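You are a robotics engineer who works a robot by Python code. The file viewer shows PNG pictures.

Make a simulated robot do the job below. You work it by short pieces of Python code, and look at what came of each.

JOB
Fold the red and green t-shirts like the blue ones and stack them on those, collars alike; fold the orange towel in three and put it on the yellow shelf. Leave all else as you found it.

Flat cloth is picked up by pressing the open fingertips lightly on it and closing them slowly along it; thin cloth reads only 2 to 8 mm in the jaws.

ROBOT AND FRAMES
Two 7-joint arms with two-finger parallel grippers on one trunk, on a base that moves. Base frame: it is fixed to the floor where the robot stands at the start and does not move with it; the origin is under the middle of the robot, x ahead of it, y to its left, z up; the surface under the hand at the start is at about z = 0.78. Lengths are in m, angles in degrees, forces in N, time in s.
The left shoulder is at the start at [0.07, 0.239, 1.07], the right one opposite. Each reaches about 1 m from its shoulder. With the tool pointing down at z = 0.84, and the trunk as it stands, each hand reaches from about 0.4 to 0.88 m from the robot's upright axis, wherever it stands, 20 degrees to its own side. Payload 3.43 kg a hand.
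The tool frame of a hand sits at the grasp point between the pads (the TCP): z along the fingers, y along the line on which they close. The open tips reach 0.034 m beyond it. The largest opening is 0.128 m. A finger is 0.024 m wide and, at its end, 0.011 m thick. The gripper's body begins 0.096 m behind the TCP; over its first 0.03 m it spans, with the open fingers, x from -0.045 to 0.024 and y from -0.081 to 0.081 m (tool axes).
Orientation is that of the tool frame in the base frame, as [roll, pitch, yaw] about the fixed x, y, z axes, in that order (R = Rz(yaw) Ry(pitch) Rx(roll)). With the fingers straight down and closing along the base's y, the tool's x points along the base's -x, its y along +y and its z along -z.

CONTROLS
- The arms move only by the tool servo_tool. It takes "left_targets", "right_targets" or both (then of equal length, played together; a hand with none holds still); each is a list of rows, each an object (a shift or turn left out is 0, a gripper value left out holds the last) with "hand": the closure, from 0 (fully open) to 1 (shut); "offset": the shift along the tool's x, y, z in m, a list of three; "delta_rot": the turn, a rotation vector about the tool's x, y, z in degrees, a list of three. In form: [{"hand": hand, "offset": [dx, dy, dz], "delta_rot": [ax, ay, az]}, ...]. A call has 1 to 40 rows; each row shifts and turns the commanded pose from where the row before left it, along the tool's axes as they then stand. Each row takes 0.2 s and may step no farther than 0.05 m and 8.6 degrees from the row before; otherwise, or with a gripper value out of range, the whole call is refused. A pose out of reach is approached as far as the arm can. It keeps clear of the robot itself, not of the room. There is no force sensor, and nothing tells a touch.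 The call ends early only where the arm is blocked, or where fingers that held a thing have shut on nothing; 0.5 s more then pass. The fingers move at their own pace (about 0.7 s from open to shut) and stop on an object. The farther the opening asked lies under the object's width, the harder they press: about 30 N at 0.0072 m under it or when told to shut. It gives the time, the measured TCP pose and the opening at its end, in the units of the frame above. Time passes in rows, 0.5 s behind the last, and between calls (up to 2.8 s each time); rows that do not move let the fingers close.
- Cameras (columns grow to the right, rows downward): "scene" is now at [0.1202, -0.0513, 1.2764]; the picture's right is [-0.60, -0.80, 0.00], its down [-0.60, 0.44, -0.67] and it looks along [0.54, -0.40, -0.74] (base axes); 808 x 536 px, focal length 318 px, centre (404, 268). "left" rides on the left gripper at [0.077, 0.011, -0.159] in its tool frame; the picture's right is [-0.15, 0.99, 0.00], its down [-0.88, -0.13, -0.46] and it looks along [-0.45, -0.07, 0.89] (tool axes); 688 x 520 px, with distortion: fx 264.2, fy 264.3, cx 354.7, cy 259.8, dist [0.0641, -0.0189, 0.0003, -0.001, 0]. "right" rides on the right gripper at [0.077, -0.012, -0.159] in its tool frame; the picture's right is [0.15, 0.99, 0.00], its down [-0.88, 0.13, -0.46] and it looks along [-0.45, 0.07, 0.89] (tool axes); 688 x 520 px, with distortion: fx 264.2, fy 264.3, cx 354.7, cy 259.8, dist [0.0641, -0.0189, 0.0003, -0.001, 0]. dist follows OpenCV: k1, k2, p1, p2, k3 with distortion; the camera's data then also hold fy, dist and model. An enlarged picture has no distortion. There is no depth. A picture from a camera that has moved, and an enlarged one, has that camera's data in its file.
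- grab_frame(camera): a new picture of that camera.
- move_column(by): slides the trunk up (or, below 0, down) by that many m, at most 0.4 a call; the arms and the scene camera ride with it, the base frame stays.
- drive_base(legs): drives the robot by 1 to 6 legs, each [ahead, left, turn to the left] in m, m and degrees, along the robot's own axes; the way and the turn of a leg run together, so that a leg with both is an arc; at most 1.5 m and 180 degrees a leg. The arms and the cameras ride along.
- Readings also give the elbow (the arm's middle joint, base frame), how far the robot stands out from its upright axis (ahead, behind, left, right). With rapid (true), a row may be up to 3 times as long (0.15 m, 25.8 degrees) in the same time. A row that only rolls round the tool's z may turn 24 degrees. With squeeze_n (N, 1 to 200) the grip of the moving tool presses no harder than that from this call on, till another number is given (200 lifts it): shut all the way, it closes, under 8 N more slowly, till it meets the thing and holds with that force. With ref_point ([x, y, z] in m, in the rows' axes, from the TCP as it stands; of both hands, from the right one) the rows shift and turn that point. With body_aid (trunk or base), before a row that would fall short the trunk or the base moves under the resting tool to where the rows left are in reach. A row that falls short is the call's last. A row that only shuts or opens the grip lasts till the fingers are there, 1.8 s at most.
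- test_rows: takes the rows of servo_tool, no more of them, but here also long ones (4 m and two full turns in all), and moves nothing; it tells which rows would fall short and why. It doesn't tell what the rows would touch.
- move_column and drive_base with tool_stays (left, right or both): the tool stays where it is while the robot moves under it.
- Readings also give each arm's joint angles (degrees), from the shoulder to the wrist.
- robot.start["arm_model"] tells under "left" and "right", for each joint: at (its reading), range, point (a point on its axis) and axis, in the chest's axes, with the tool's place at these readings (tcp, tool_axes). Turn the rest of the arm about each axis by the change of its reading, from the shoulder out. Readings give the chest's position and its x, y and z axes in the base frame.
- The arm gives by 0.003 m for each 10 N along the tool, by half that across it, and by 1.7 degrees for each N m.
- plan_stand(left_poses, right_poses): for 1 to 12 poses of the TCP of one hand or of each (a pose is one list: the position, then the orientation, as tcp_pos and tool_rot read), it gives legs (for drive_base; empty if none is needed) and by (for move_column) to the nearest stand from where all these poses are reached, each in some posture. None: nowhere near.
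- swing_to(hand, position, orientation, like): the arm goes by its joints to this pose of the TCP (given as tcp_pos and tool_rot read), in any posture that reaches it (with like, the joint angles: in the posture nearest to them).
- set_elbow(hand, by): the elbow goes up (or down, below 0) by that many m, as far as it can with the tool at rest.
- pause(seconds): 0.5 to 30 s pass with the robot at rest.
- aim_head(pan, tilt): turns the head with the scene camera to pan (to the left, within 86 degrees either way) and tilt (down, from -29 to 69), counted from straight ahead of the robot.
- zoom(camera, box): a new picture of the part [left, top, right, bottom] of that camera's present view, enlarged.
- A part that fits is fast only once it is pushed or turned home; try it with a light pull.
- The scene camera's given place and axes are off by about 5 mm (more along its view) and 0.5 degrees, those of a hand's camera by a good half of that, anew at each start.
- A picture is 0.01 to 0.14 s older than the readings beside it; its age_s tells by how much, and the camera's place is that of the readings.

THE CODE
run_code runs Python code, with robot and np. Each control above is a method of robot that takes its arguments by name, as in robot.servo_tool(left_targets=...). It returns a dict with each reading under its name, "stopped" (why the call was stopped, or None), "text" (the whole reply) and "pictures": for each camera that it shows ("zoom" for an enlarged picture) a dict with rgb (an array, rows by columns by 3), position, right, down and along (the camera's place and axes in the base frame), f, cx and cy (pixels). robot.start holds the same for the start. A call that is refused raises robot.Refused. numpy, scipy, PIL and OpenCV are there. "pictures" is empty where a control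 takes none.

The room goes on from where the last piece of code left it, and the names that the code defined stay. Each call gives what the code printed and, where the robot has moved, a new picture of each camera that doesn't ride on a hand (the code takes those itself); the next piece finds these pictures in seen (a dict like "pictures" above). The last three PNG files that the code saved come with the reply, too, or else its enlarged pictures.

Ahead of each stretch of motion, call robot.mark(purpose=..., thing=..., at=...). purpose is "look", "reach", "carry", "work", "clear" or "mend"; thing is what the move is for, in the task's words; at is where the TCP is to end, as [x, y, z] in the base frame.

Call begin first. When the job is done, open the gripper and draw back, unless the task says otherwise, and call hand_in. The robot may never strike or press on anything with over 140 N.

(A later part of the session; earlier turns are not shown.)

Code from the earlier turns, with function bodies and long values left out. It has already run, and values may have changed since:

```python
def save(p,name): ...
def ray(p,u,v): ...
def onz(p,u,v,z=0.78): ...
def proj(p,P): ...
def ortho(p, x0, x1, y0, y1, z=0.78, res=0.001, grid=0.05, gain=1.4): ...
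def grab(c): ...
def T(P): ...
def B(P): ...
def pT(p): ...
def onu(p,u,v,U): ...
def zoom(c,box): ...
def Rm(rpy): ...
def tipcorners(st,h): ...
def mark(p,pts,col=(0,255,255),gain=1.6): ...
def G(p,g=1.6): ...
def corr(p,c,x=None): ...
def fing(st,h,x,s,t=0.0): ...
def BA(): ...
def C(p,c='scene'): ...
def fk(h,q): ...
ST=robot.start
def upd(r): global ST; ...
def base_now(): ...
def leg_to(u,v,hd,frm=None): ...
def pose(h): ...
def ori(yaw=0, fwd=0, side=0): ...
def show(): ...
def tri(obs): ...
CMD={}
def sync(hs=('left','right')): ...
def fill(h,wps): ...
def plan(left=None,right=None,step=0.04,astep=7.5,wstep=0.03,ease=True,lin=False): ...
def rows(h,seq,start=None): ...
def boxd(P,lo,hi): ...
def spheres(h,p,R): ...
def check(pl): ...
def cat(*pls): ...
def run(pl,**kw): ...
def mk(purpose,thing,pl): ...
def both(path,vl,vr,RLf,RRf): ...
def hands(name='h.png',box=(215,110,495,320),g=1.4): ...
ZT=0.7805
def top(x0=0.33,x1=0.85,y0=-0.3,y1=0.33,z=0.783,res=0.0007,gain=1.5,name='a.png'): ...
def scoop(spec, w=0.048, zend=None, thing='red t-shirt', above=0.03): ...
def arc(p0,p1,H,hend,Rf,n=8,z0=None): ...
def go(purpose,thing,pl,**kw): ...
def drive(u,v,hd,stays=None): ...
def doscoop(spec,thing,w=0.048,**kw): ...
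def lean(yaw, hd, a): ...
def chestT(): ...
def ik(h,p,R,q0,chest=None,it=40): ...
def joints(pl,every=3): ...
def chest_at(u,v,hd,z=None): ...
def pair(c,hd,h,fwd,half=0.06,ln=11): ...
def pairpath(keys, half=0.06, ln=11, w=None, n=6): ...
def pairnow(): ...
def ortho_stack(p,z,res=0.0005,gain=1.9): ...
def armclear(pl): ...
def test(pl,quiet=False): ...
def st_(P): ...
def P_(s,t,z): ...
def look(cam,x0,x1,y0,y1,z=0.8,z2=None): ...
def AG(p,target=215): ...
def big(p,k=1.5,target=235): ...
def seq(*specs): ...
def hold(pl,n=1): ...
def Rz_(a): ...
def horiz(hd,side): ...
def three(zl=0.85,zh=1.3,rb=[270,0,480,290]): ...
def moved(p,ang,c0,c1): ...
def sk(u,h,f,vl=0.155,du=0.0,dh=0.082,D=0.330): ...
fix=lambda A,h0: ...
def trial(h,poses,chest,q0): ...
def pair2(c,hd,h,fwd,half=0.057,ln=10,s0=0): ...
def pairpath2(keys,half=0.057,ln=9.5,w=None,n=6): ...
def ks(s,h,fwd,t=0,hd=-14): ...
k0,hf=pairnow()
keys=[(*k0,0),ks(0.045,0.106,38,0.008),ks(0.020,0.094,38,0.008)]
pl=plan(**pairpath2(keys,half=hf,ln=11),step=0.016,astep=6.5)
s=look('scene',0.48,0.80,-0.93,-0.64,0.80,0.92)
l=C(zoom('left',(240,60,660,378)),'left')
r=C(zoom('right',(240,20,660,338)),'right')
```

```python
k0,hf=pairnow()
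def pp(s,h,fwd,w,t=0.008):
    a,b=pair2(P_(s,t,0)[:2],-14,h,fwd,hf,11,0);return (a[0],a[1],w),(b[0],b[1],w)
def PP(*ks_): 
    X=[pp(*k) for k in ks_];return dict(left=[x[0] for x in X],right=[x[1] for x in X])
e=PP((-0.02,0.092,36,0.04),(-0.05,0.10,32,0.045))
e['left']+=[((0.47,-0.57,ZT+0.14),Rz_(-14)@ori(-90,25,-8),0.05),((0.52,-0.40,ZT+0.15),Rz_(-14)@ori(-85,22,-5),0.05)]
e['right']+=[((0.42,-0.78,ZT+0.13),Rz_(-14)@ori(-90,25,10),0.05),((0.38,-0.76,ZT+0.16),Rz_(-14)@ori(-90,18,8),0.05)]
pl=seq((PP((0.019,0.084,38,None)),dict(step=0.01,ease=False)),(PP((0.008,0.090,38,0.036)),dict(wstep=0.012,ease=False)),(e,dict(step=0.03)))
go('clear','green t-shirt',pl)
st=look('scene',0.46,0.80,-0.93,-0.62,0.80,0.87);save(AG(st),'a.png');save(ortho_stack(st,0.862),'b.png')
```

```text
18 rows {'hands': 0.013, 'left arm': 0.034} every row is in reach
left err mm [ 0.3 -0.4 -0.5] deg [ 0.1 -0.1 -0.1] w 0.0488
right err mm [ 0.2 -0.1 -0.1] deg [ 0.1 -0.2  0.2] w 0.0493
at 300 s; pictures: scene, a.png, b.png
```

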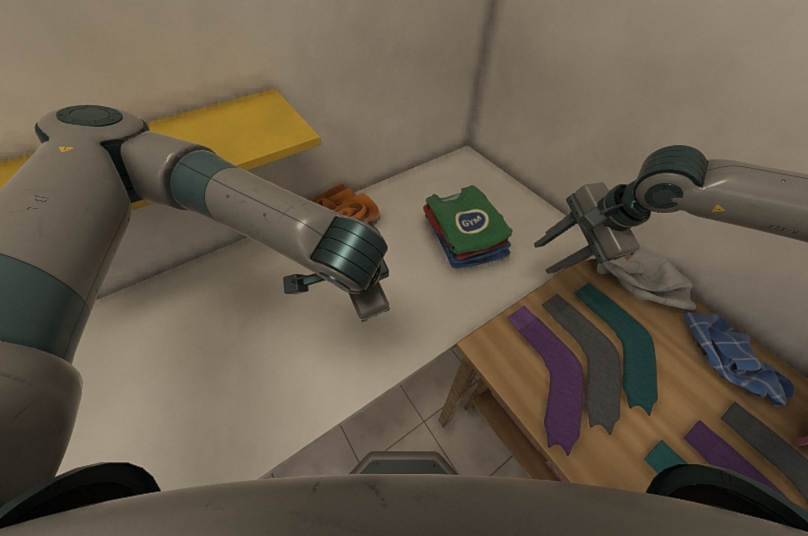

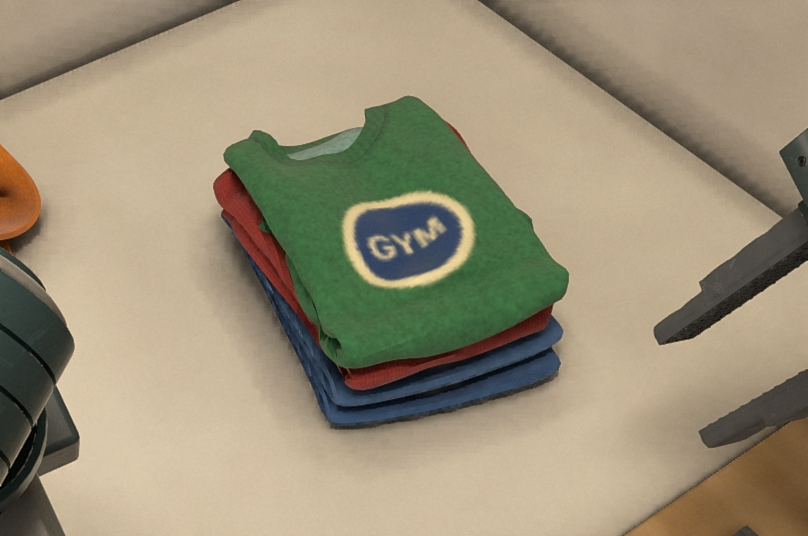

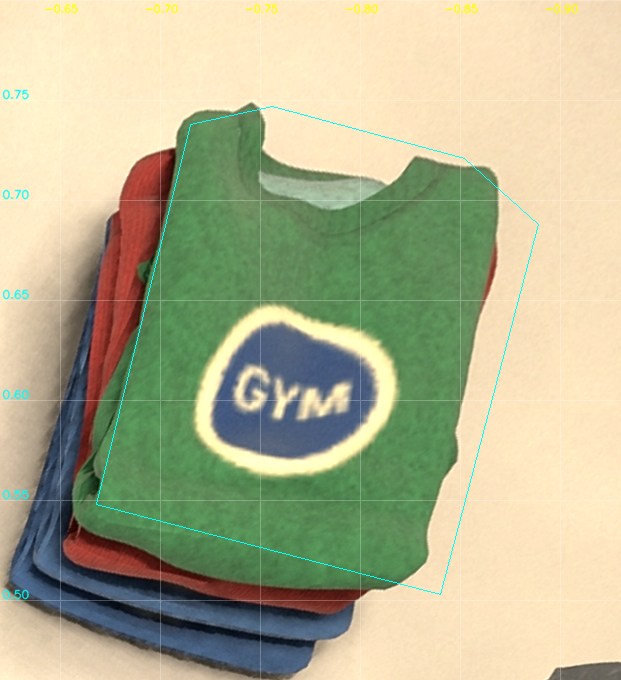

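```python
save(AG(grab('left')),'a.png')
l=look('left',0.78,0.98,-0.70,-0.40,0.78,0.86);save(AG(l),'b.png')
s=look('scene',0.78,0.98,-0.70,-0.40,0.78,0.86);save(AG(s),'c.png')
show()
```

```text
t 299.8 base [  0.0922  -0.2041 -33.9   ] chest z 1.2704 head [-0.1, 52.0]
left tcp [ 0.5086 -0.3947  0.9614] tip [ 0.5203 -0.4004  0.93  ] z [ 0.35 -0.17 -0.92] x [ 0.16  0.98 -0.12] w 0.0488 q [86.1, 22.8, -104.1, 137.2, 57.1, -95.0, 52.1] elb [ 0.7  -0.16  1.24]
right tcp [ 0.3688 -0.762   0.9724] tip [ 0.3802 -0.7601  0.9404] z [ 0.34  0.06 -0.94] x [0.24 0.96 0.14] w 0.0493 q [83.2, 66.8, -94.2, 122.2, -102.8, 63.1, -51.5] elb [-0.03 -0.87  1.25]
at 300 s; pictures: a.png, b.png, c.png
```

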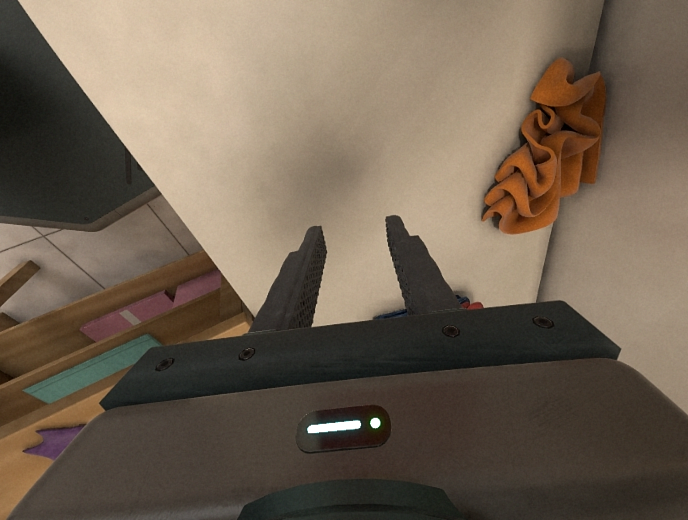

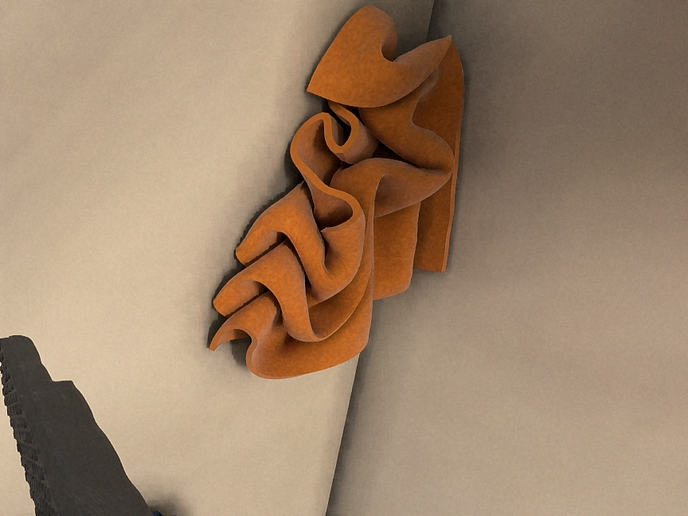

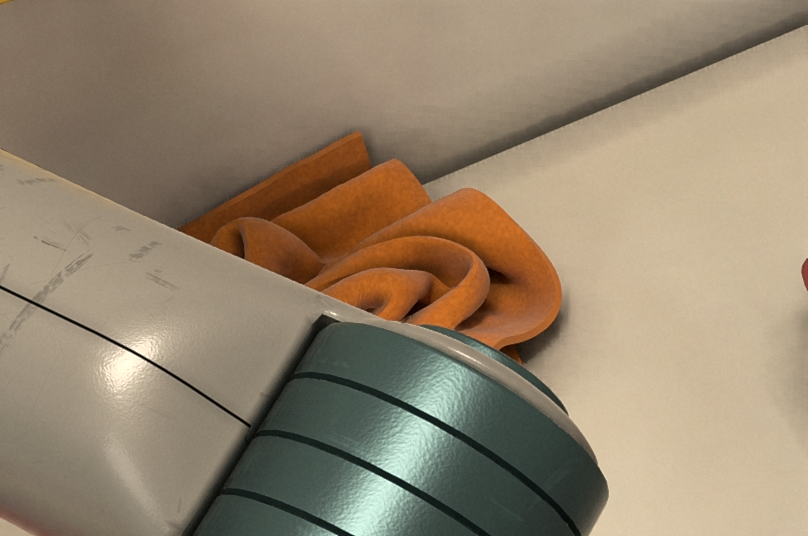

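```python
l1=C(zoom('left',(470,48,620,162)),'left');l2=C(zoom('left',(466,130,616,244)),'left')
save(np.rot90(big(l1,1.3,250)).copy(),'a.png');save(np.rot90(big(l2,1.3,250)).copy(),'b.png')
save(AG(grab('right')),'c.png')
```

```text
at 300 s; pictures: a.png, b.png, c.png
```

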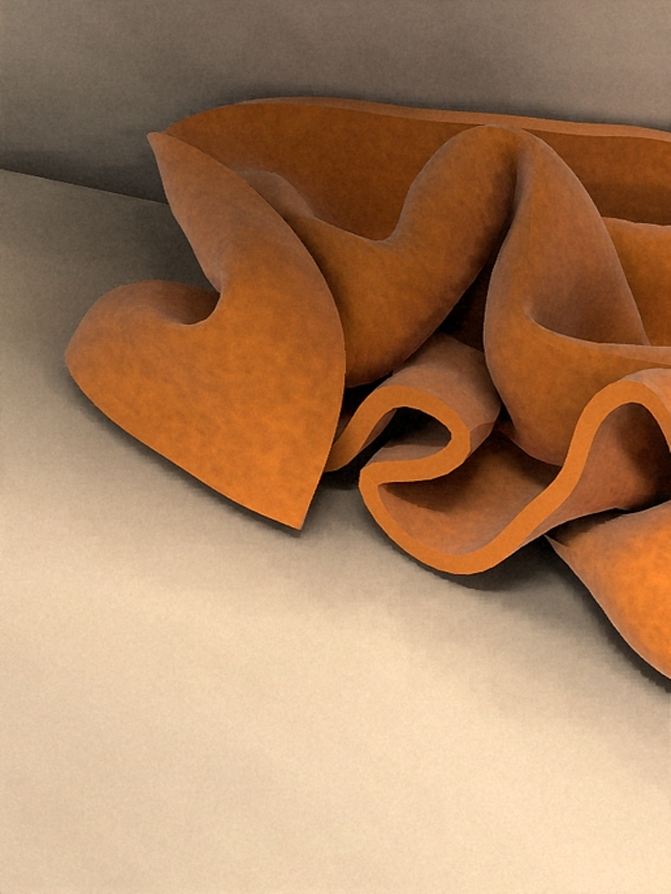

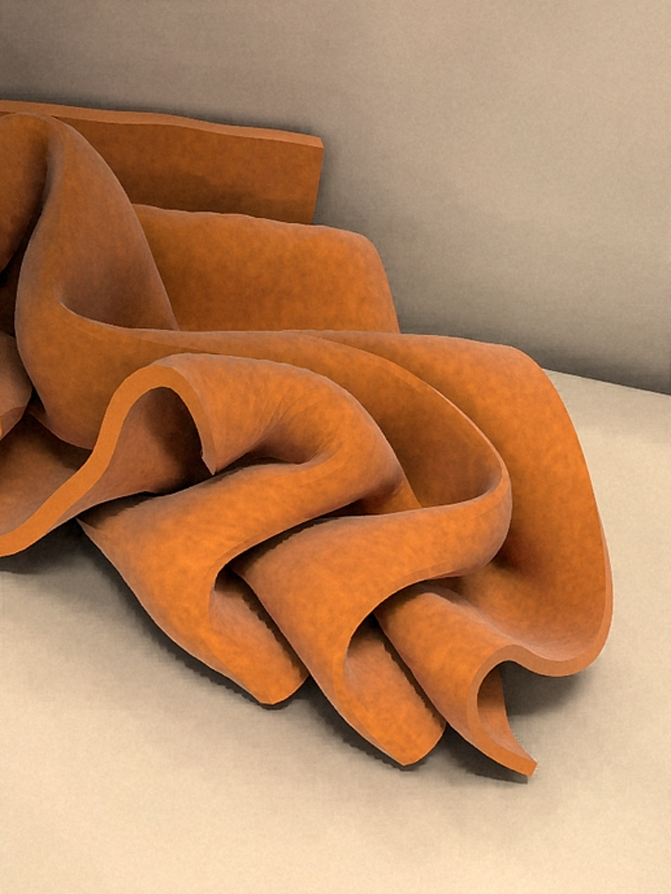

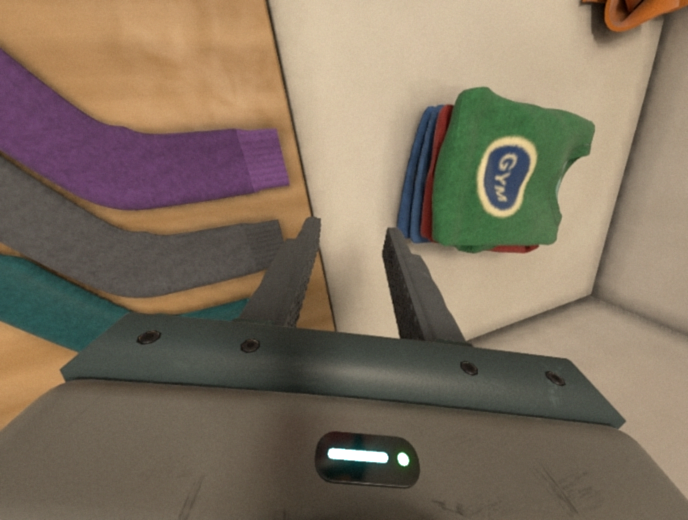

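```python
def unrot(p,x,y,k=1.3):
    W=p['rgb'].shape[1];return (W-1-y/k, x/k)
for nm,p,xy,zs in[('c1',l1,(300,528),(0.785,0.80,0.815)),('c1 edge L',l1,(65,360),(0.79,0.81)),('c1 edge R',l1,(345,350),(0.81,0.83)),('c2',l2,(533,778),(0.783,)),('c2 edge',l2,(490,750),(0.785,)),('arch',l2,(505,655),(0.80,0.81)),('pleat',l2,(405,765),(0.785,)),('pleat2',l2,(270,700),(0.785,))]:
    print(nm,[onz(p,*unrot(p,*xy),z).round(3) for z in zs])
d=ray(l2,*unrot(l2,322,140));o=l2['position'];print('c3',o+d*(0.975-o[0])/d[0])
r=C(zoom('right',(560,0,688,97)),'right');save(big(r,1.2,250),'a.png')
save(ortho(l,0.74,1.0,-0.72,-0.36,0.80,0.0005,gain=1.7),'b.png')
```

```text
c1 [array([ 0.854, -0.408,  0.785]), array([ 0.836, -0.402,  0.8  ]), array([ 0.818, -0.397,  0.815])]
c1 edge L [array([ 0.891, -0.371,  0.79 ]), array([ 0.864, -0.366,  0.81 ])]
c1 edge R [array([ 0.881, -0.425,  0.81 ]), array([ 0.854, -0.416,  0.83 ])]
c2 [array([ 0.78 , -0.572,  0.783])]
c2 edge [array([ 0.788, -0.56 ,  0.785])]
arch [array([ 0.808, -0.568,  0.8  ]), array([ 0.797, -0.559,  0.81 ])]
pleat [array([ 0.782, -0.53 ,  0.785])]
pleat2 [array([ 0.802, -0.499,  0.785])]
c3 [ 0.975  -0.5726  0.8237]
at 300 s; pictures: a.png, b.png
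```

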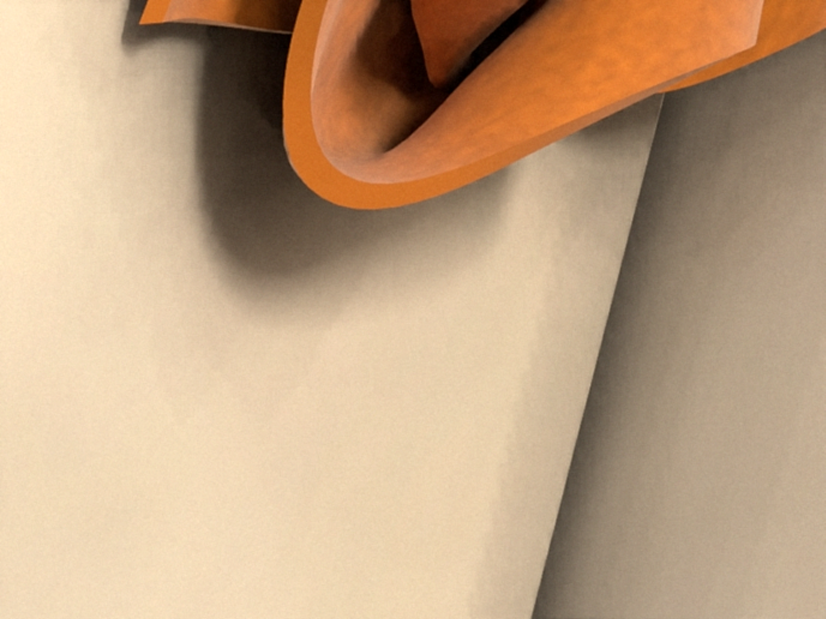

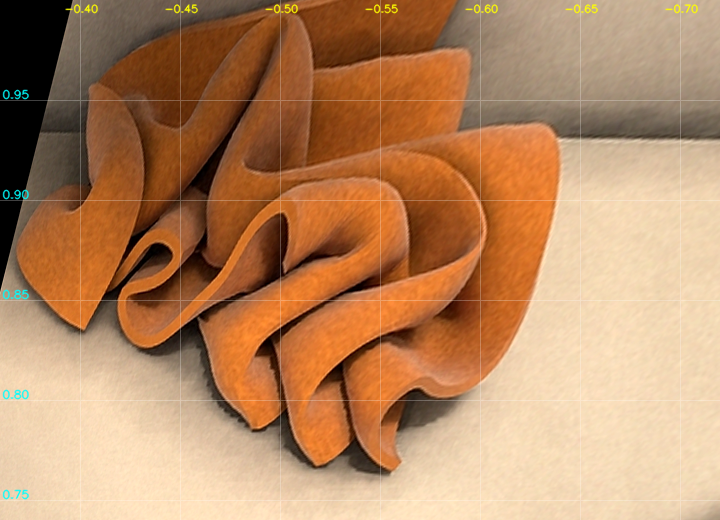

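```python
Rv=Rz_(-30)@ori(-180,45,0)
pl=plan(left=[((0.62,-0.45,ZT+0.13),Rz_(-22)@ori(-130,32,0),0.04),((0.77,-0.445,ZT+0.10),Rv,0.035)])
print(test(pl));joints(pl,3)
poses=[(p,R) for p,R,w in pl['left']]+[((0.875,-0.50,0.825),Rz_(-30)@ori(-180,55,0))]
for st_ht in[(0.092,-0.204,-34,1.27),(0.09,-0.205,-20,1.27),(0.09,-0.205,-20,1.15),(0.09,-0.205,-12,1.15),(0.09,-0.205,-15,1.10),(0.06,-0.205,-15,1.15)]:
    print(st_ht,trial('left',poses,chest_at(*st_ht),ST['left_joint angles']))
```

```text
17 rows {'left shelf': 0.023, 'left arm': 0.039} every row is in reach
True
left 0 [ 0.53 -0.41  0.93] [  87.   22. -105.  135.   57.  -94.   48.] err 0.000 elb [ 0.7  -0.16  1.24]
left 3 [ 0.56 -0.43  0.92] [  91.   20. -111.  129.   55.  -89.   26.] err 0.000 elb [ 0.69 -0.18  1.26]
left 6 [ 0.6  -0.45  0.91] [  94.   19. -117.  125.   52.  -84.    4.] err 0.000 elb [ 0.69 -0.18  1.28]
left 9 [ 0.65 -0.45  0.91] [  97.   20. -125.  122.   46.  -78.  -15.] err 0.000 elb [ 0.69 -0.17  1.3 ]
left 12 [ 0.7  -0.45  0.89] [ 100.   21. -133.  118.   38.  -71.  -32.] err 0.000 elb [ 0.69 -0.17  1.32]
left 15 [ 0.76 -0.45  0.88] [ 102.   22. -142.  113.   28.  -61.  -47.] err 0.000 elb [ 0.7  -0.15  1.33]
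left 16 [ 0.77 -0.44  0.88] [ 102.   22. -143.  112.   26.  -59.  -49.] err 0.000 elb [ 0.7  -0.15  1.33]
(0.092, -0.204, -34, 1.27) ({'err': np.float64(0.0003), 'shelf': np.float64(-0.008), 'q4': 86, 'marg': 4}, array([  90.,   18., -142.,   86.,   14.,  -51.,  -48.]))
(0.09, -0.205, -20, 1.27) ({'err': np.float64(0.0003), 'shelf': np.float64(0.023), 'q4': 72, 'marg': 8}, array([  86.,    1., -139.,   72.,   19.,  -42.,  -56.]))
(0.09, -0.205, -20, 1.15) ({'err': np.float64(0.0003), 'shelf': np.float64(0.019), 'q4': 83, 'marg': 17}, array([  94.,   10., -125.,   83.,   29.,  -49.,  -74.]))
(0.09, -0.205, -12, 1.15) ({'err': np.float64(0.0003), 'shelf': np.float64(0.023), 'q4': 74, 'marg': 22}, array([  92.,   -1., -124.,   74.,   32.,  -44.,  -79.]))
(0.09, -0.205, -15, 1.1) ({'err': np.float64(0.0003), 'shelf': np.float64(0.023), 'q4': 81, 'marg': 22}, array([  95.,    6., -118.,   81.,   35.,  -49.,  -84.]))
(0.06, -0.205, -15, 1.15) ({'err': np.float64(0.0003), 'shelf': np.float64(0.023), 'q4': 72, 'marg': 24}, array([  91.,    3., -123.,   72.,   33.,  -42.,  -82.]))
at 300 s; pictures: scene
```

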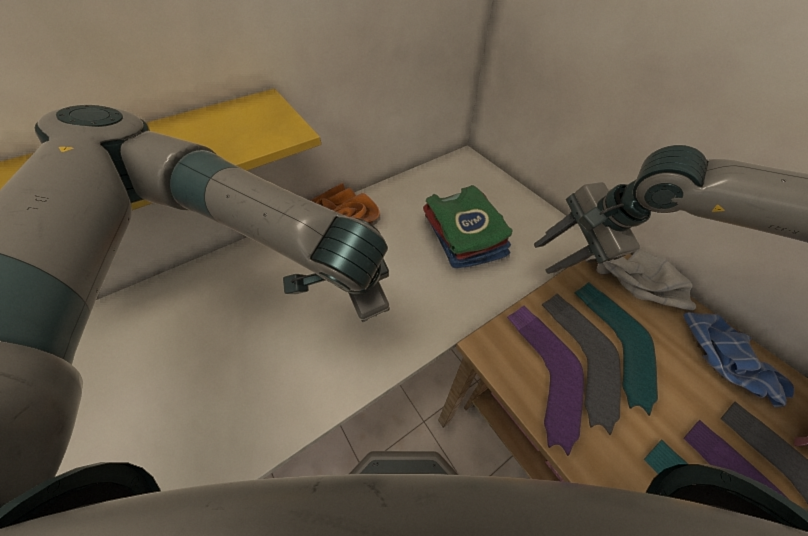

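```python
robot.mark(purpose='reach',thing='orange towel',at=B([0.86,-0.49,0.85]).round(3).tolist())
drive(0.085,-0.205,-14)
r=upd(robot.move_column(by=-0.11,tool_stays='both'));sync();print(r['stopped']);show()
s=look('scene',0.76,0.98,-0.68,-0.38,0.78,0.85);save(big(s,1.3,250),'a.png')
save(AG(grab('left')),'b.png');save(AG(grab('right')),'c.png')
```

```text
base [  0.0824  -0.2021 -13.7   ]
None
t 303.6 base [  0.0824  -0.2021 -13.7   ] chest z 1.1623 head [-0.1, 52.0]
left tcp [ 0.5415 -0.2411  0.9623] tip [ 0.5545 -0.2424  0.9309] z [ 0.38 -0.04 -0.92] x [-0.18  0.98 -0.12] w 0.0488 q [97.2, 23.5, -93.6, 139.1, 74.7, -97.0, 50.8] elb [0.63 0.05 1.21]
right tcp [ 0.5353 -0.6334  0.9728] tip [ 0.5453 -0.6277  0.9408] z [ 0.3   0.17 -0.94] x [-0.11  0.98  0.14] w 0.0493 q [94.3, 67.4, -89.4, 123.2, -90.6, 73.4, -52.4] elb [ 0.19 -0.87  1.18]
at 304 s; pictures: scene, a.png, b.png, c.png
```

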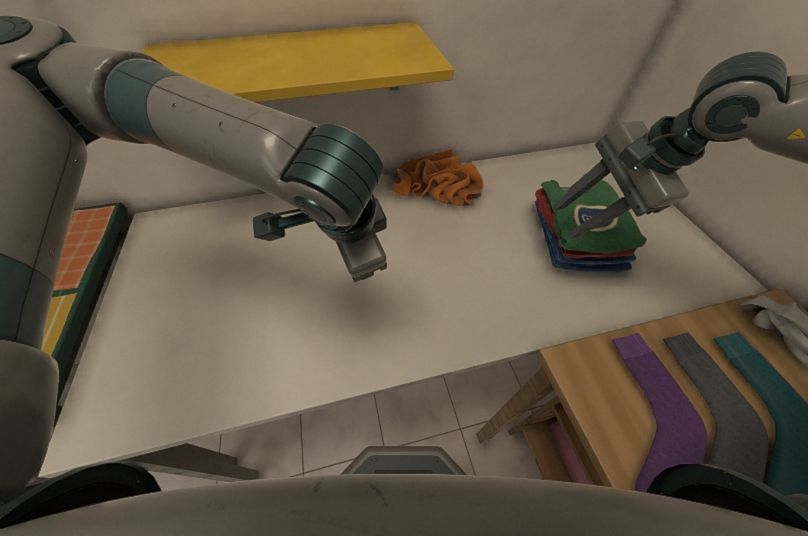

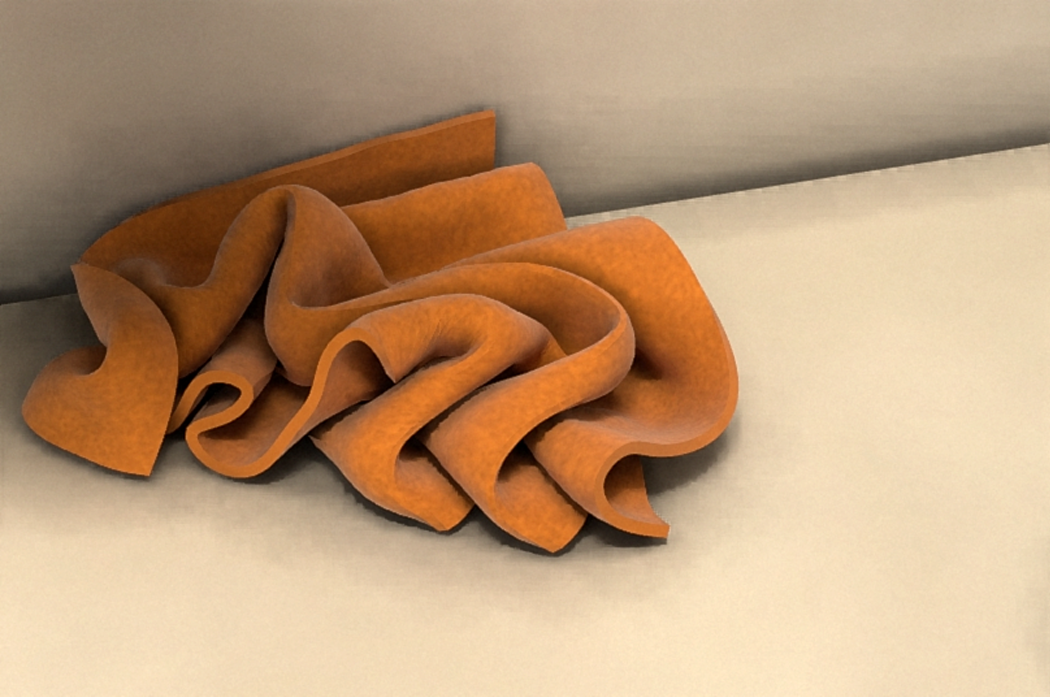

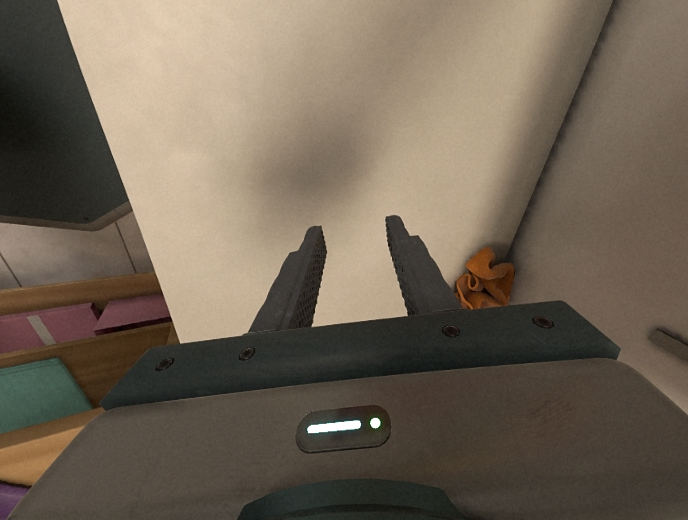

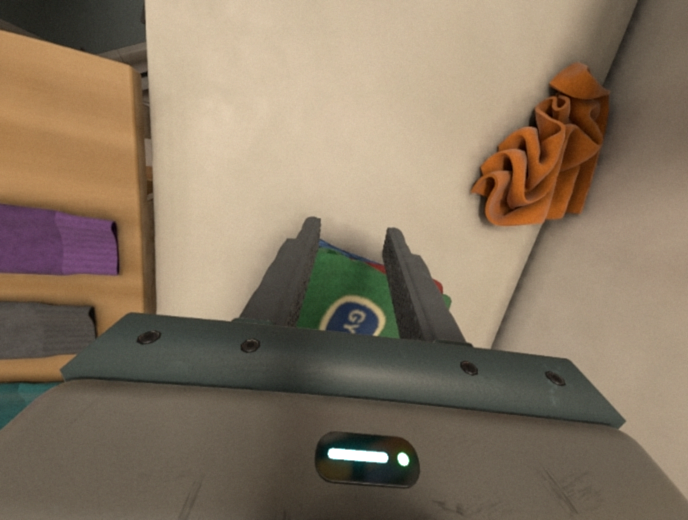

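```python
rr=C(zoom('right',(466,95,606,201)),'right');save(np.rot90(big(rr,1.3,250)).copy(),'a.png')
ll=C(zoom('left',(430,235,540,318)),'left');save(np.rot90(big(ll,1.3,250)).copy(),'b.png')
s2=look('scene',0.82,0.90,-0.55,-0.45,0.80,0.84);save(big(s2,1.0,250),'c.png')
```

```text
at 304 s; pictures: a.png, b.png, c.png
```

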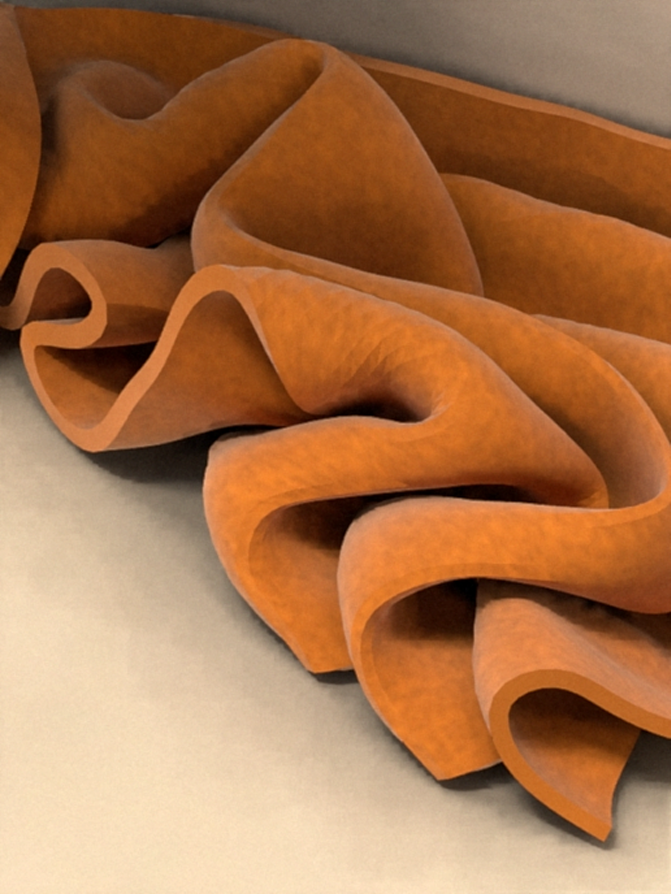

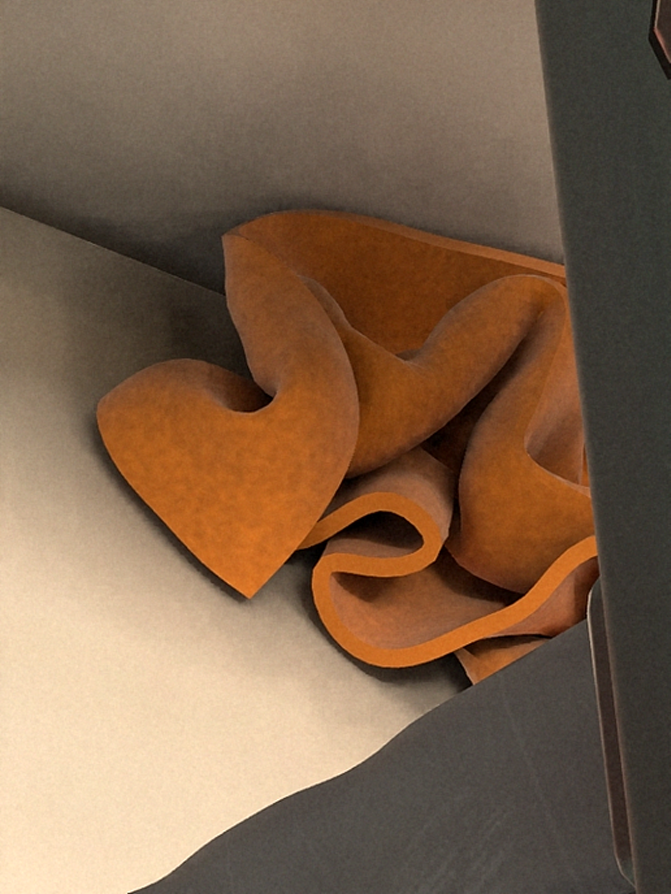

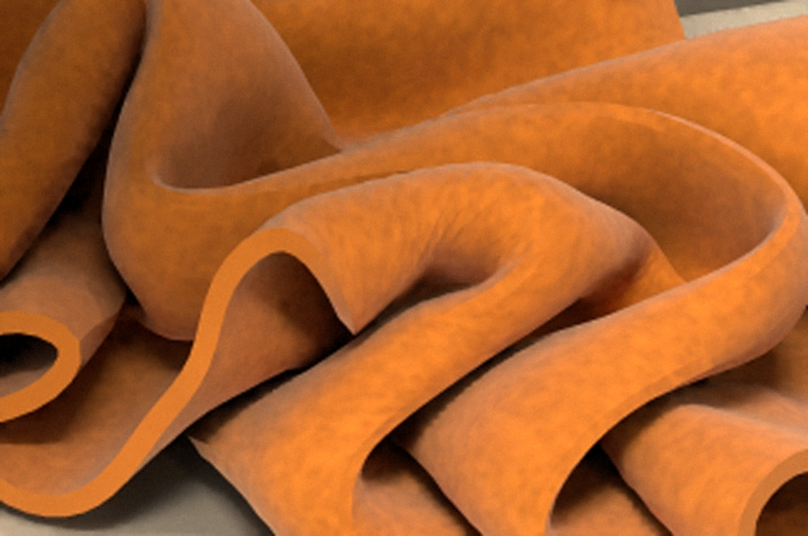

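```python
for nm,a,b,c in[('X',(355,333),(303,412),(210,473)),('arch top',(272,238),(215,278),(160,373)),('arch L',(200,350),(165,350),(108,440)),('low',(60,505),(95,443),None),('crev',(500,270),(435,412),(325,455)),('pleat in',(192,440),(212,447),(80,522))]:
    obs=[(s2,a),(rr,unrot(rr,*b))]+([(l2,unrot(l2,*c))] if c else [])
    P,e=tri(obs);print(nm,P.round(4),e)
for nm,a,b,c in[('c2',(667/1.3,533/1.3),(605,835),(531,772)),('c2 arch',(622/1.3,450/1.3),(535,678),(505,652)),('p1',(447/1.3,530/1.3),(314,672),(270,702)),('p2',(555/1.3,551/1.3),(441,779),(405,765))]:
    P,e=tri([(s,a),(rr,unrot(rr,*b)),(l2,unrot(l2,*c))]);print(nm,P.round(4),e)
```

```text
X [ 0.8444 -0.489   0.8185] [array([9.5, 6.5]), array([-3.9, -1.1]), array([ 9.3, -5. ])]
arch top [ 0.8452 -0.4722  0.8414] [array([10.3,  7.2]), array([-3.1, -0.8]), array([ 9.7, -5.8])]
arch L [ 0.8429 -0.461   0.8228] [array([17.1, -0.2]), array([-1.7, -1.9]), array([ 5. , -9.2])]
low [ 0.8582 -0.4381  0.7798] [array([-0.1, -0.9]), array([-0.6, -0. ])]
crev [ 0.8446 -0.5165  0.8284] [array([17.7, -0.7]), array([-9.3, -3.7]), array([11.6, -8.1])]
pleat in [ 0.8574 -0.4646  0.7894] [array([10.5,  3.5]), array([-4.9, -1.2]), array([ 8.6, -6.2])]
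c2 [ 0.7837 -0.5703  0.7862] [array([3.6, 2.2]), array([-5.5, -2.7]), array([ 8.9, -3. ])]
c2 arch [ 0.7894 -0.55    0.8212] [array([3.5, 3.4]), array([-2. , -1.7]), array([ 7.7, -3. ])]
p1 [ 0.8065 -0.4988  0.7835] [array([3.7, 1.2]), array([-4.7, -1.8]), array([ 7.4, -4.4])]
p2 [ 0.7874 -0.5315  0.7833] [array([3.8, 1.9]), array([-5.2, -2.3]), array([ 8.6, -3.8])]
at 304 s; pictures: none, as the robot has not moved
```

```python
Rg=Rz_(-42)@ori(-180,58,0);ax=Rg[:,2];Gx=np.array([0.848,-0.494,0.828])
pl=plan(left=[((0.66,-0.33,ZT+0.13),Rz_(-20)@ori(-135,36,0),0.04),(Gx-0.055*ax,Rg,0.028)],
        right=[((0.56,-0.61,ZT+0.15),None,0.048),((0.60,-0.60,ZT+0.14),ori(-90,20,8),0.048)],step=0.035)
print(test(pl));joints({'left':pl['left']},4)
```

```text
20 rows {'left shelf': 0.046, 'left arm': 0.04} every row is in reach
True
left 0 [ 0.56 -0.25  0.93] [ 97.  23. -95. 138.  74. -97.  46.] err 0.000 elb [0.63 0.05 1.21]
left 4 [ 0.59 -0.27  0.93] [ 100.   20. -100.  134.   66.  -93.   17.] err 0.000 elb [0.63 0.03 1.23]
left 8 [ 0.64 -0.31  0.92] [ 102.   19. -107.  129.   57.  -84.  -14.] err 0.000 elb [0.63 0.02 1.24]
left 12 [ 0.69 -0.36  0.9 ] [ 102.   17. -115.  122.   44.  -74.  -39.] err 0.000 elb [0.63 0.01 1.24]
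left 16 [ 0.76 -0.42  0.88] [ 101.   13. -124.  109.   26.  -58.  -58.] err 0.000 elb [ 0.63 -0.02  1.22]
left 19 [ 0.81 -0.46  0.86] [  98.   10. -129.   96.   15.  -43.  -67.] err 0.000 elb [ 0.63 -0.04  1.2 ]
at 304 s; pictures: scene
```

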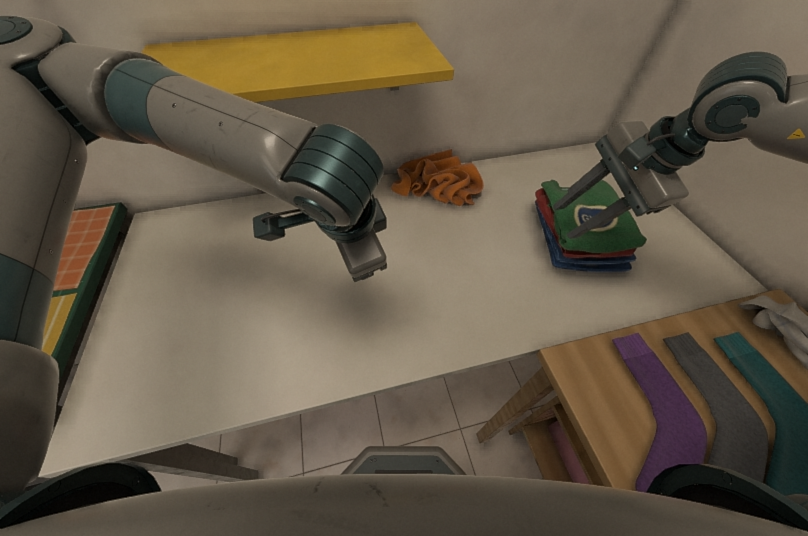

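```python
pl={'left':pl['left']}
go('reach','orange towel',pl)
def views(box=(0.81,0.90,-0.54,-0.44,0.80,0.86)):
    l=look('left',*box);r=look('right',*box);s=look('scene',*box)
    save(big(l,1.0,250),'a.png');save(np.rot90(big(r,1.0,250)).copy(),'b.png');save(big(s,1.0,250),'c.png');return l,r,s
l,r,s=views()
```

```text
20 rows {'left shelf': 0.046, 'left arm': 0.04} every row is in reach
left err mm [-0.5 -0.1 -0.5] deg [-0.1  0.1  0. ] w 0.0285
at 308 s; pictures: scene, a.png, b.png, c.png
```

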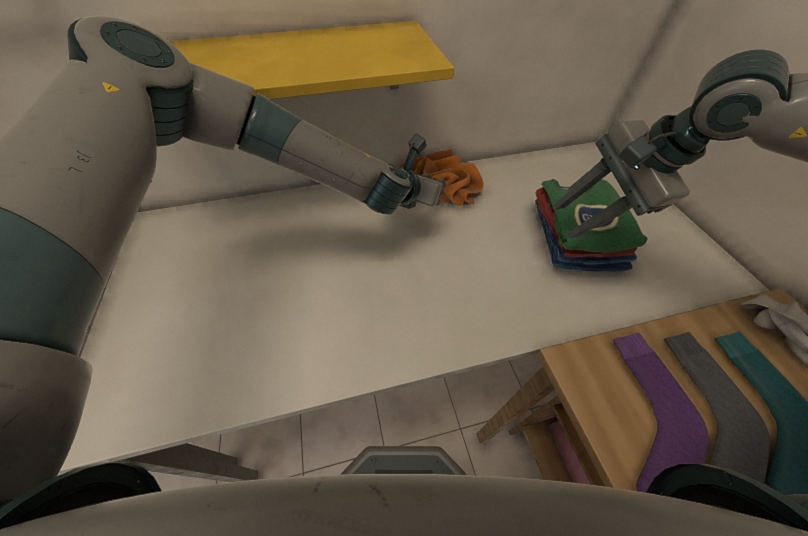

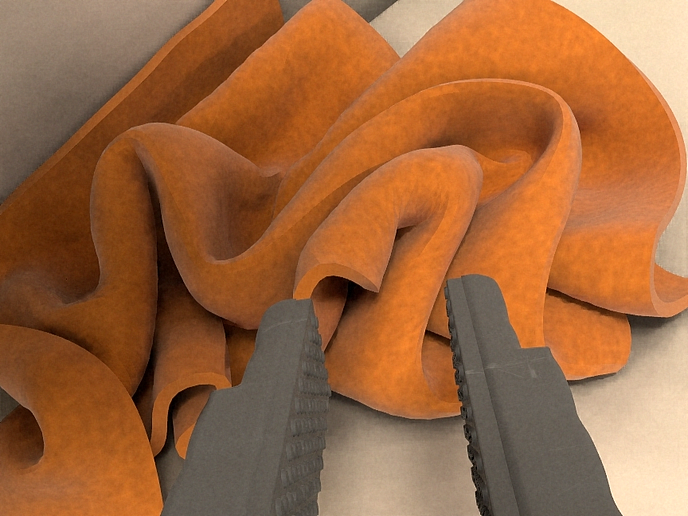

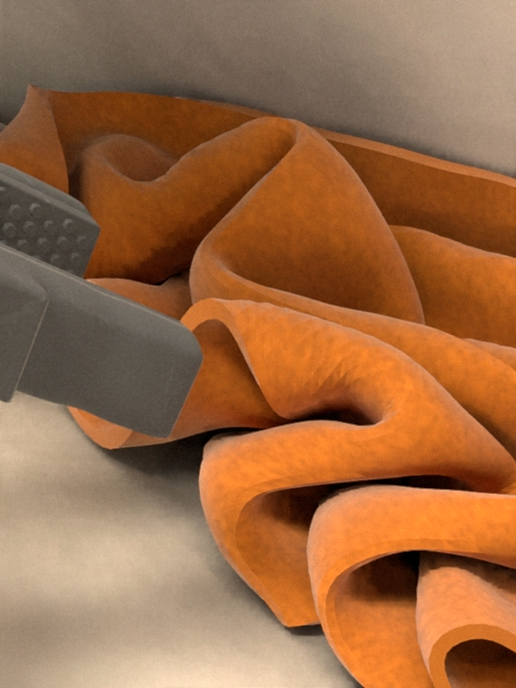

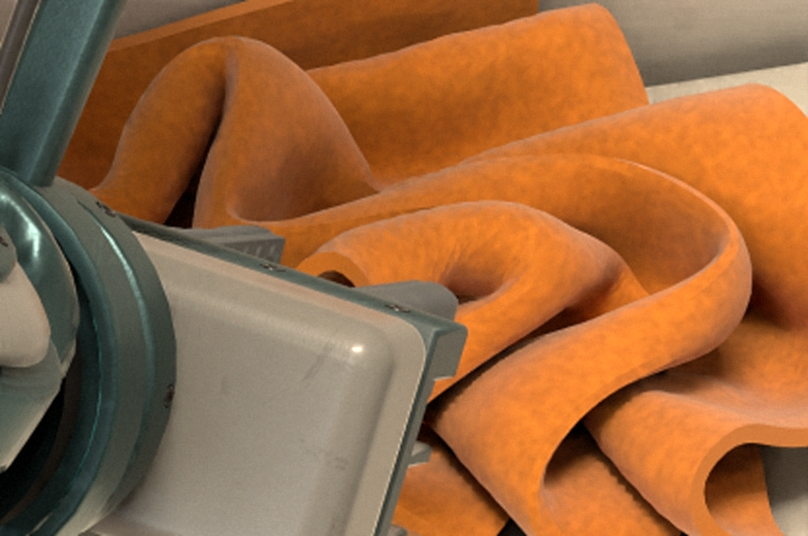

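```python
pts={}
for nm,a,b in[('X',(378,291),(285,417)),('top',(325,269),(212,309)),('crev',(411,226),(385,415)),('mid edge',(352,276),(242,335)),('ridge',(420,152),(385,345)),('lower pleat far',(345,335),(235,433)),('lower ridge',(425,350),(243,505))]:
    P,e=tri([(l,a),(r,unrot(r,*b,k=1.0))]);pts[nm]=P;print(nm,P.round(4),e,'tool',(Rg.T@(P-CMD['left'][0])).round(4))
```

```text
X [ 0.8494 -0.4897  0.8166] [array([0.2, 0.8]), array([0.7, 0.5])] tool [-0.0106 -0.0041  0.0595]
top [ 0.8476 -0.4733  0.8421] [array([1.2, 4.4]), array([3.9, 2.5])] tool [ 0.0044 -0.0151  0.0355]
crev [ 0.859  -0.5138  0.8189] [array([-1.3, -5.6]), array([-5. , -3.4])] tool [0.0036 0.0074 0.0779]
mid edge [ 0.8458 -0.4797  0.8373] [array([-0.7, -3. ]), array([-2.6, -1.8])] tool [ 0.002  -0.0091  0.0406]
ridge [ 0.8525 -0.5155  0.847 ] [array([0.9, 3.3]), array([3.1, 1.7])] tool [0.0255 0.013  0.06  ]
lower pleat far [ 0.8516 -0.4762  0.8055] [array([1.3, 5.5]), array([4.6, 3.6])] tool [-0.024  -0.0156  0.0591]
lower ridge [ 0.8273 -0.4853  0.8065] [array([ 2.6, 11.7]), array([9.4, 7.9])] tool [-0.0295  0.0074  0.0484]
at 308 s; pictures: none, as the robot has not moved
```

```python
p0=CMD['left'][0].copy();t_=lambda x,y,z:p0+Rg@np.array([x,y,z])
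pl=plan(left=[(t_(-0.011,0.002,0.028),),(t_(-0.011,0.002,0.056),),(t_(-0.005,0.002,0.067),)],step=0.014)
go('reach','orange towel',pl)
l,r,s=views()
```

```text
7 rows {'left shelf': 0.057, 'left table': 0.073, 'left arm': 0.036} every row is in reach
left err mm [-1.  -0.9 -0.7] deg [-0.1 -0.   0. ] w 0.0285
at 310 s; pictures: scene, a.png, b.png, c.png
```

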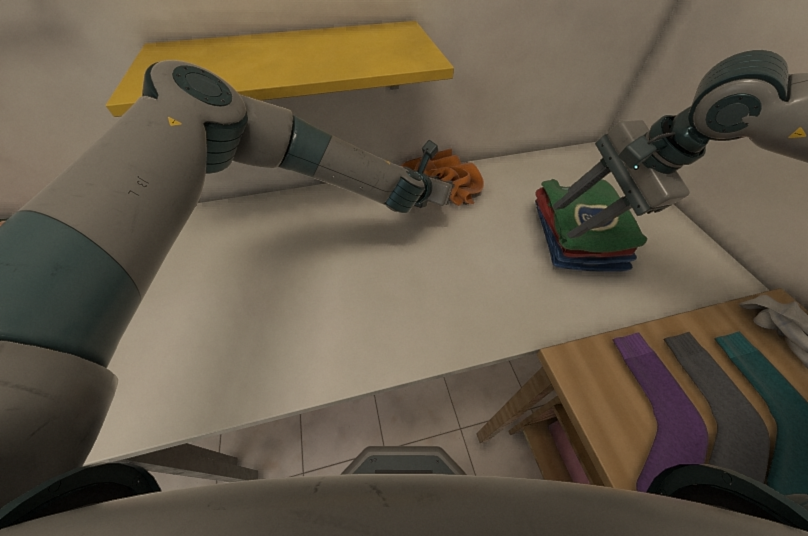

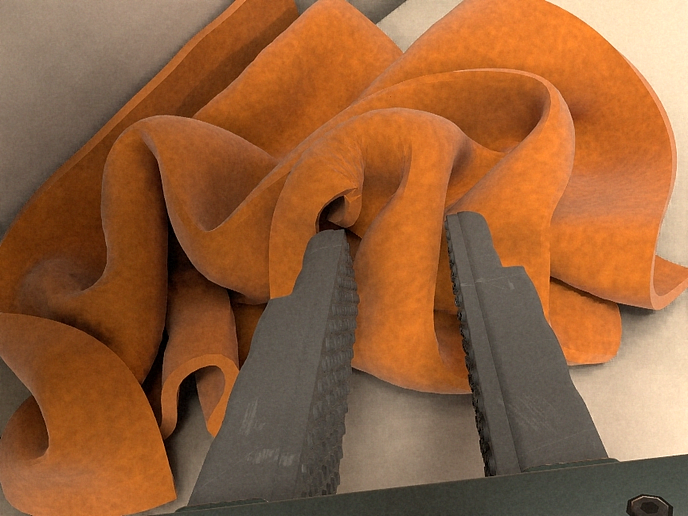

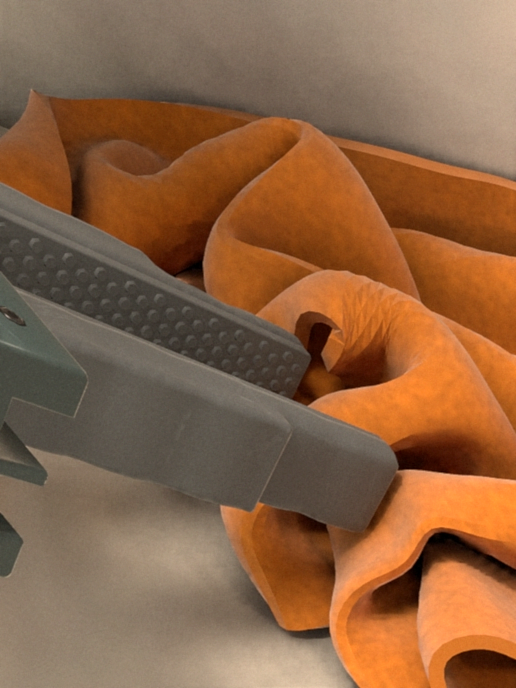

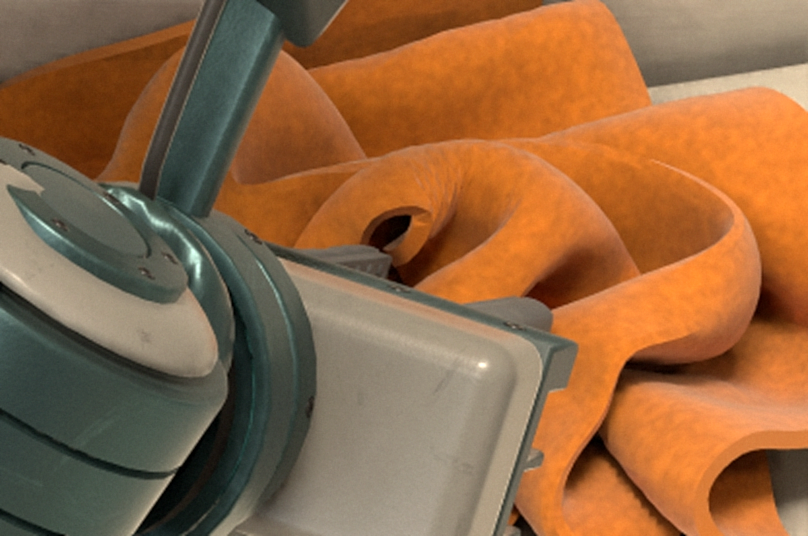

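```python
Rc=Rz_(-18)@ori(-180,42,2);G2=np.array([0.785,-0.574,0.785])
pl=plan(left=[(t_(0.008,0.002,0.03),None,0.03),((0.79,-0.50,0.868),Rz_(-32)@ori(-180,50,0),0.034),(G2-0.075*Rc[:,2],Rc,0.04)],step=0.025)
go('reach','orange towel',pl)
l,r,s=views((0.76,0.84,-0.61,-0.52,0.78,0.83))
```

```text
9 rows {'left shelf': 0.034, 'left table': 0.083, 'hands': 0.062, 'left arm': 0.033} every row is in reach
left err mm [-0.9 -0.3 -0.9] deg [ 0.2  0.1 -0.1] w 0.0395
at 313 s; pictures: scene, a.png, b.png, c.png
```

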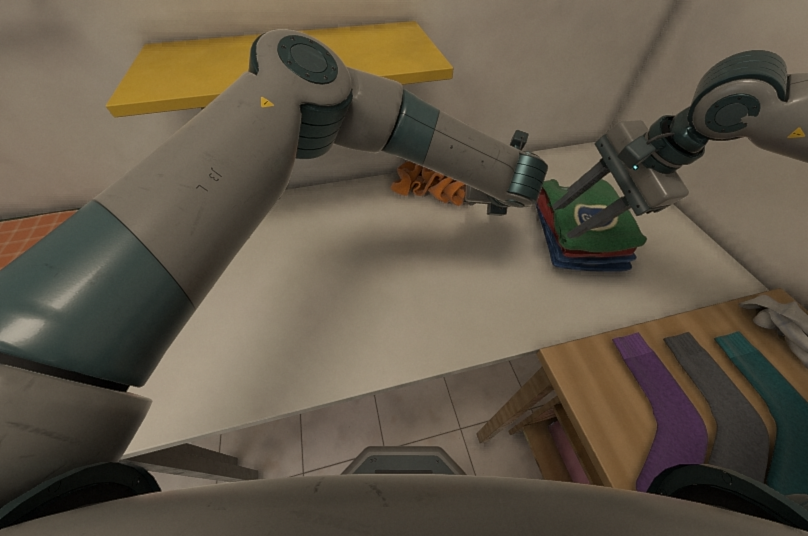

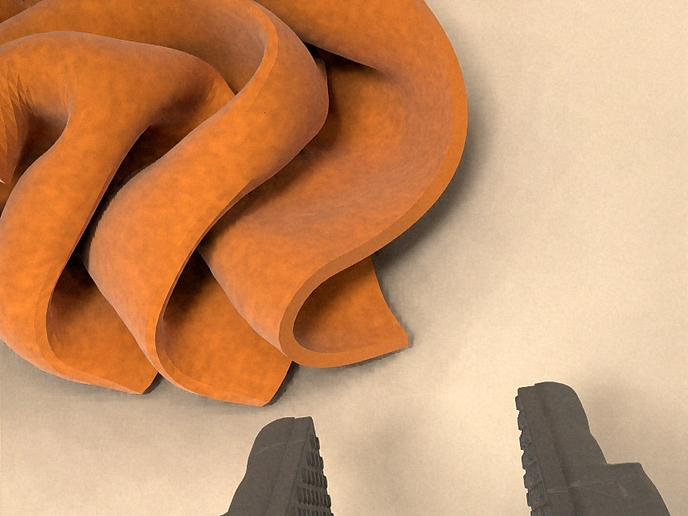

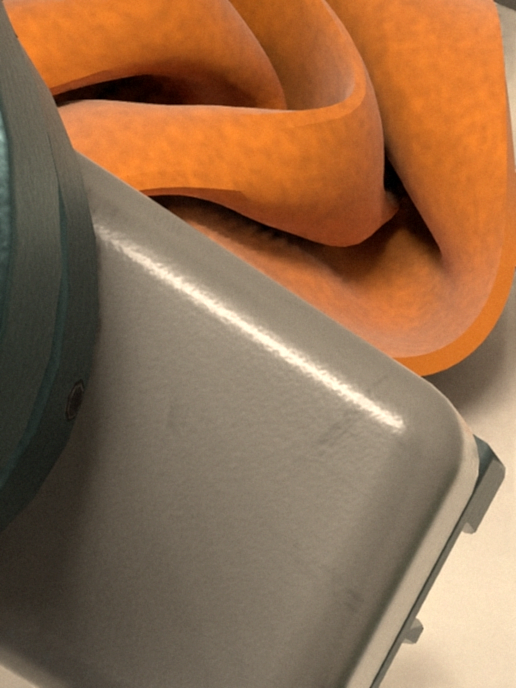

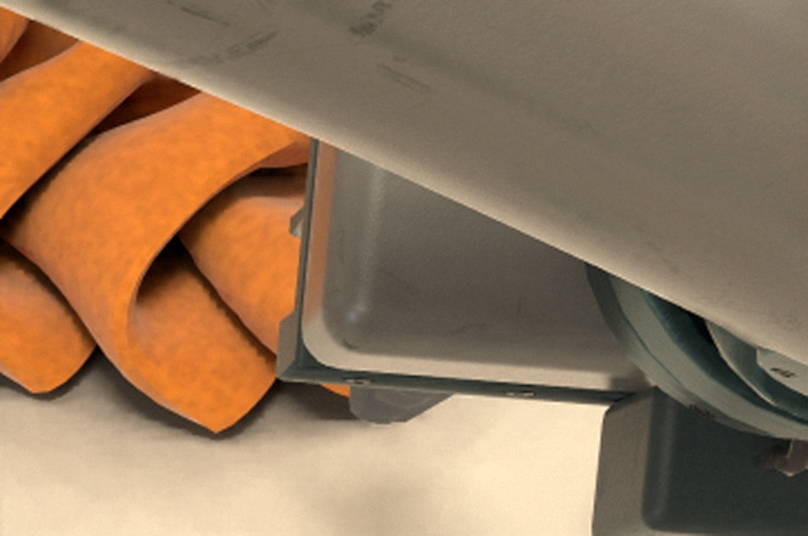

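```python
save(ortho(l,0.74,0.86,-0.63,-0.50,0.786,0.0002,gain=1.5),'a.png')
for nm,xy,z in[('c2',(410,340),0.786),('far edge',(373,262),0.786),('wall base',(320,358),0.787)]:
    P=onz(l,*xy,z);print(nm,P.round(4),(Rc.T@(P-G2)).round(4))
for nm,a,b in[('arch',(325,272),(535,678)),('wall',(285,330),(495,725))]:
    P,e=tri([(l,a),(rr,unrot(rr,*b))]);print(nm,P.round(4),e,(Rc.T@(P-G2)).round(4))
print(Rc.round(2))
```

```text
c2 [ 0.7865 -0.5711  0.786 ] [ 0.001  -0.0032 -0.0003]
far edge [ 0.8122 -0.5716  0.786 ] [ 0.0191 -0.0107  0.0163]
wall base [ 0.7927 -0.5477  0.787 ] [ 0.0001 -0.0275 -0.0013]
arch [ 0.7923 -0.5543  0.8213] [array([-13.1,  13.4]), array([ 0.1, 15.4])] [ 0.0244 -0.0223 -0.0258]
wall [ 0.8004 -0.5421  0.7942] [array([-2. ,  1.5]), array([-0.4,  2.3])] [ 0.0089 -0.0354 -0.0027]
[[ 0.7  -0.31  0.64]
 [-0.25 -0.95 -0.18]
 [ 0.67 -0.03 -0.74]]
at 313 s; pictures: a.png
```

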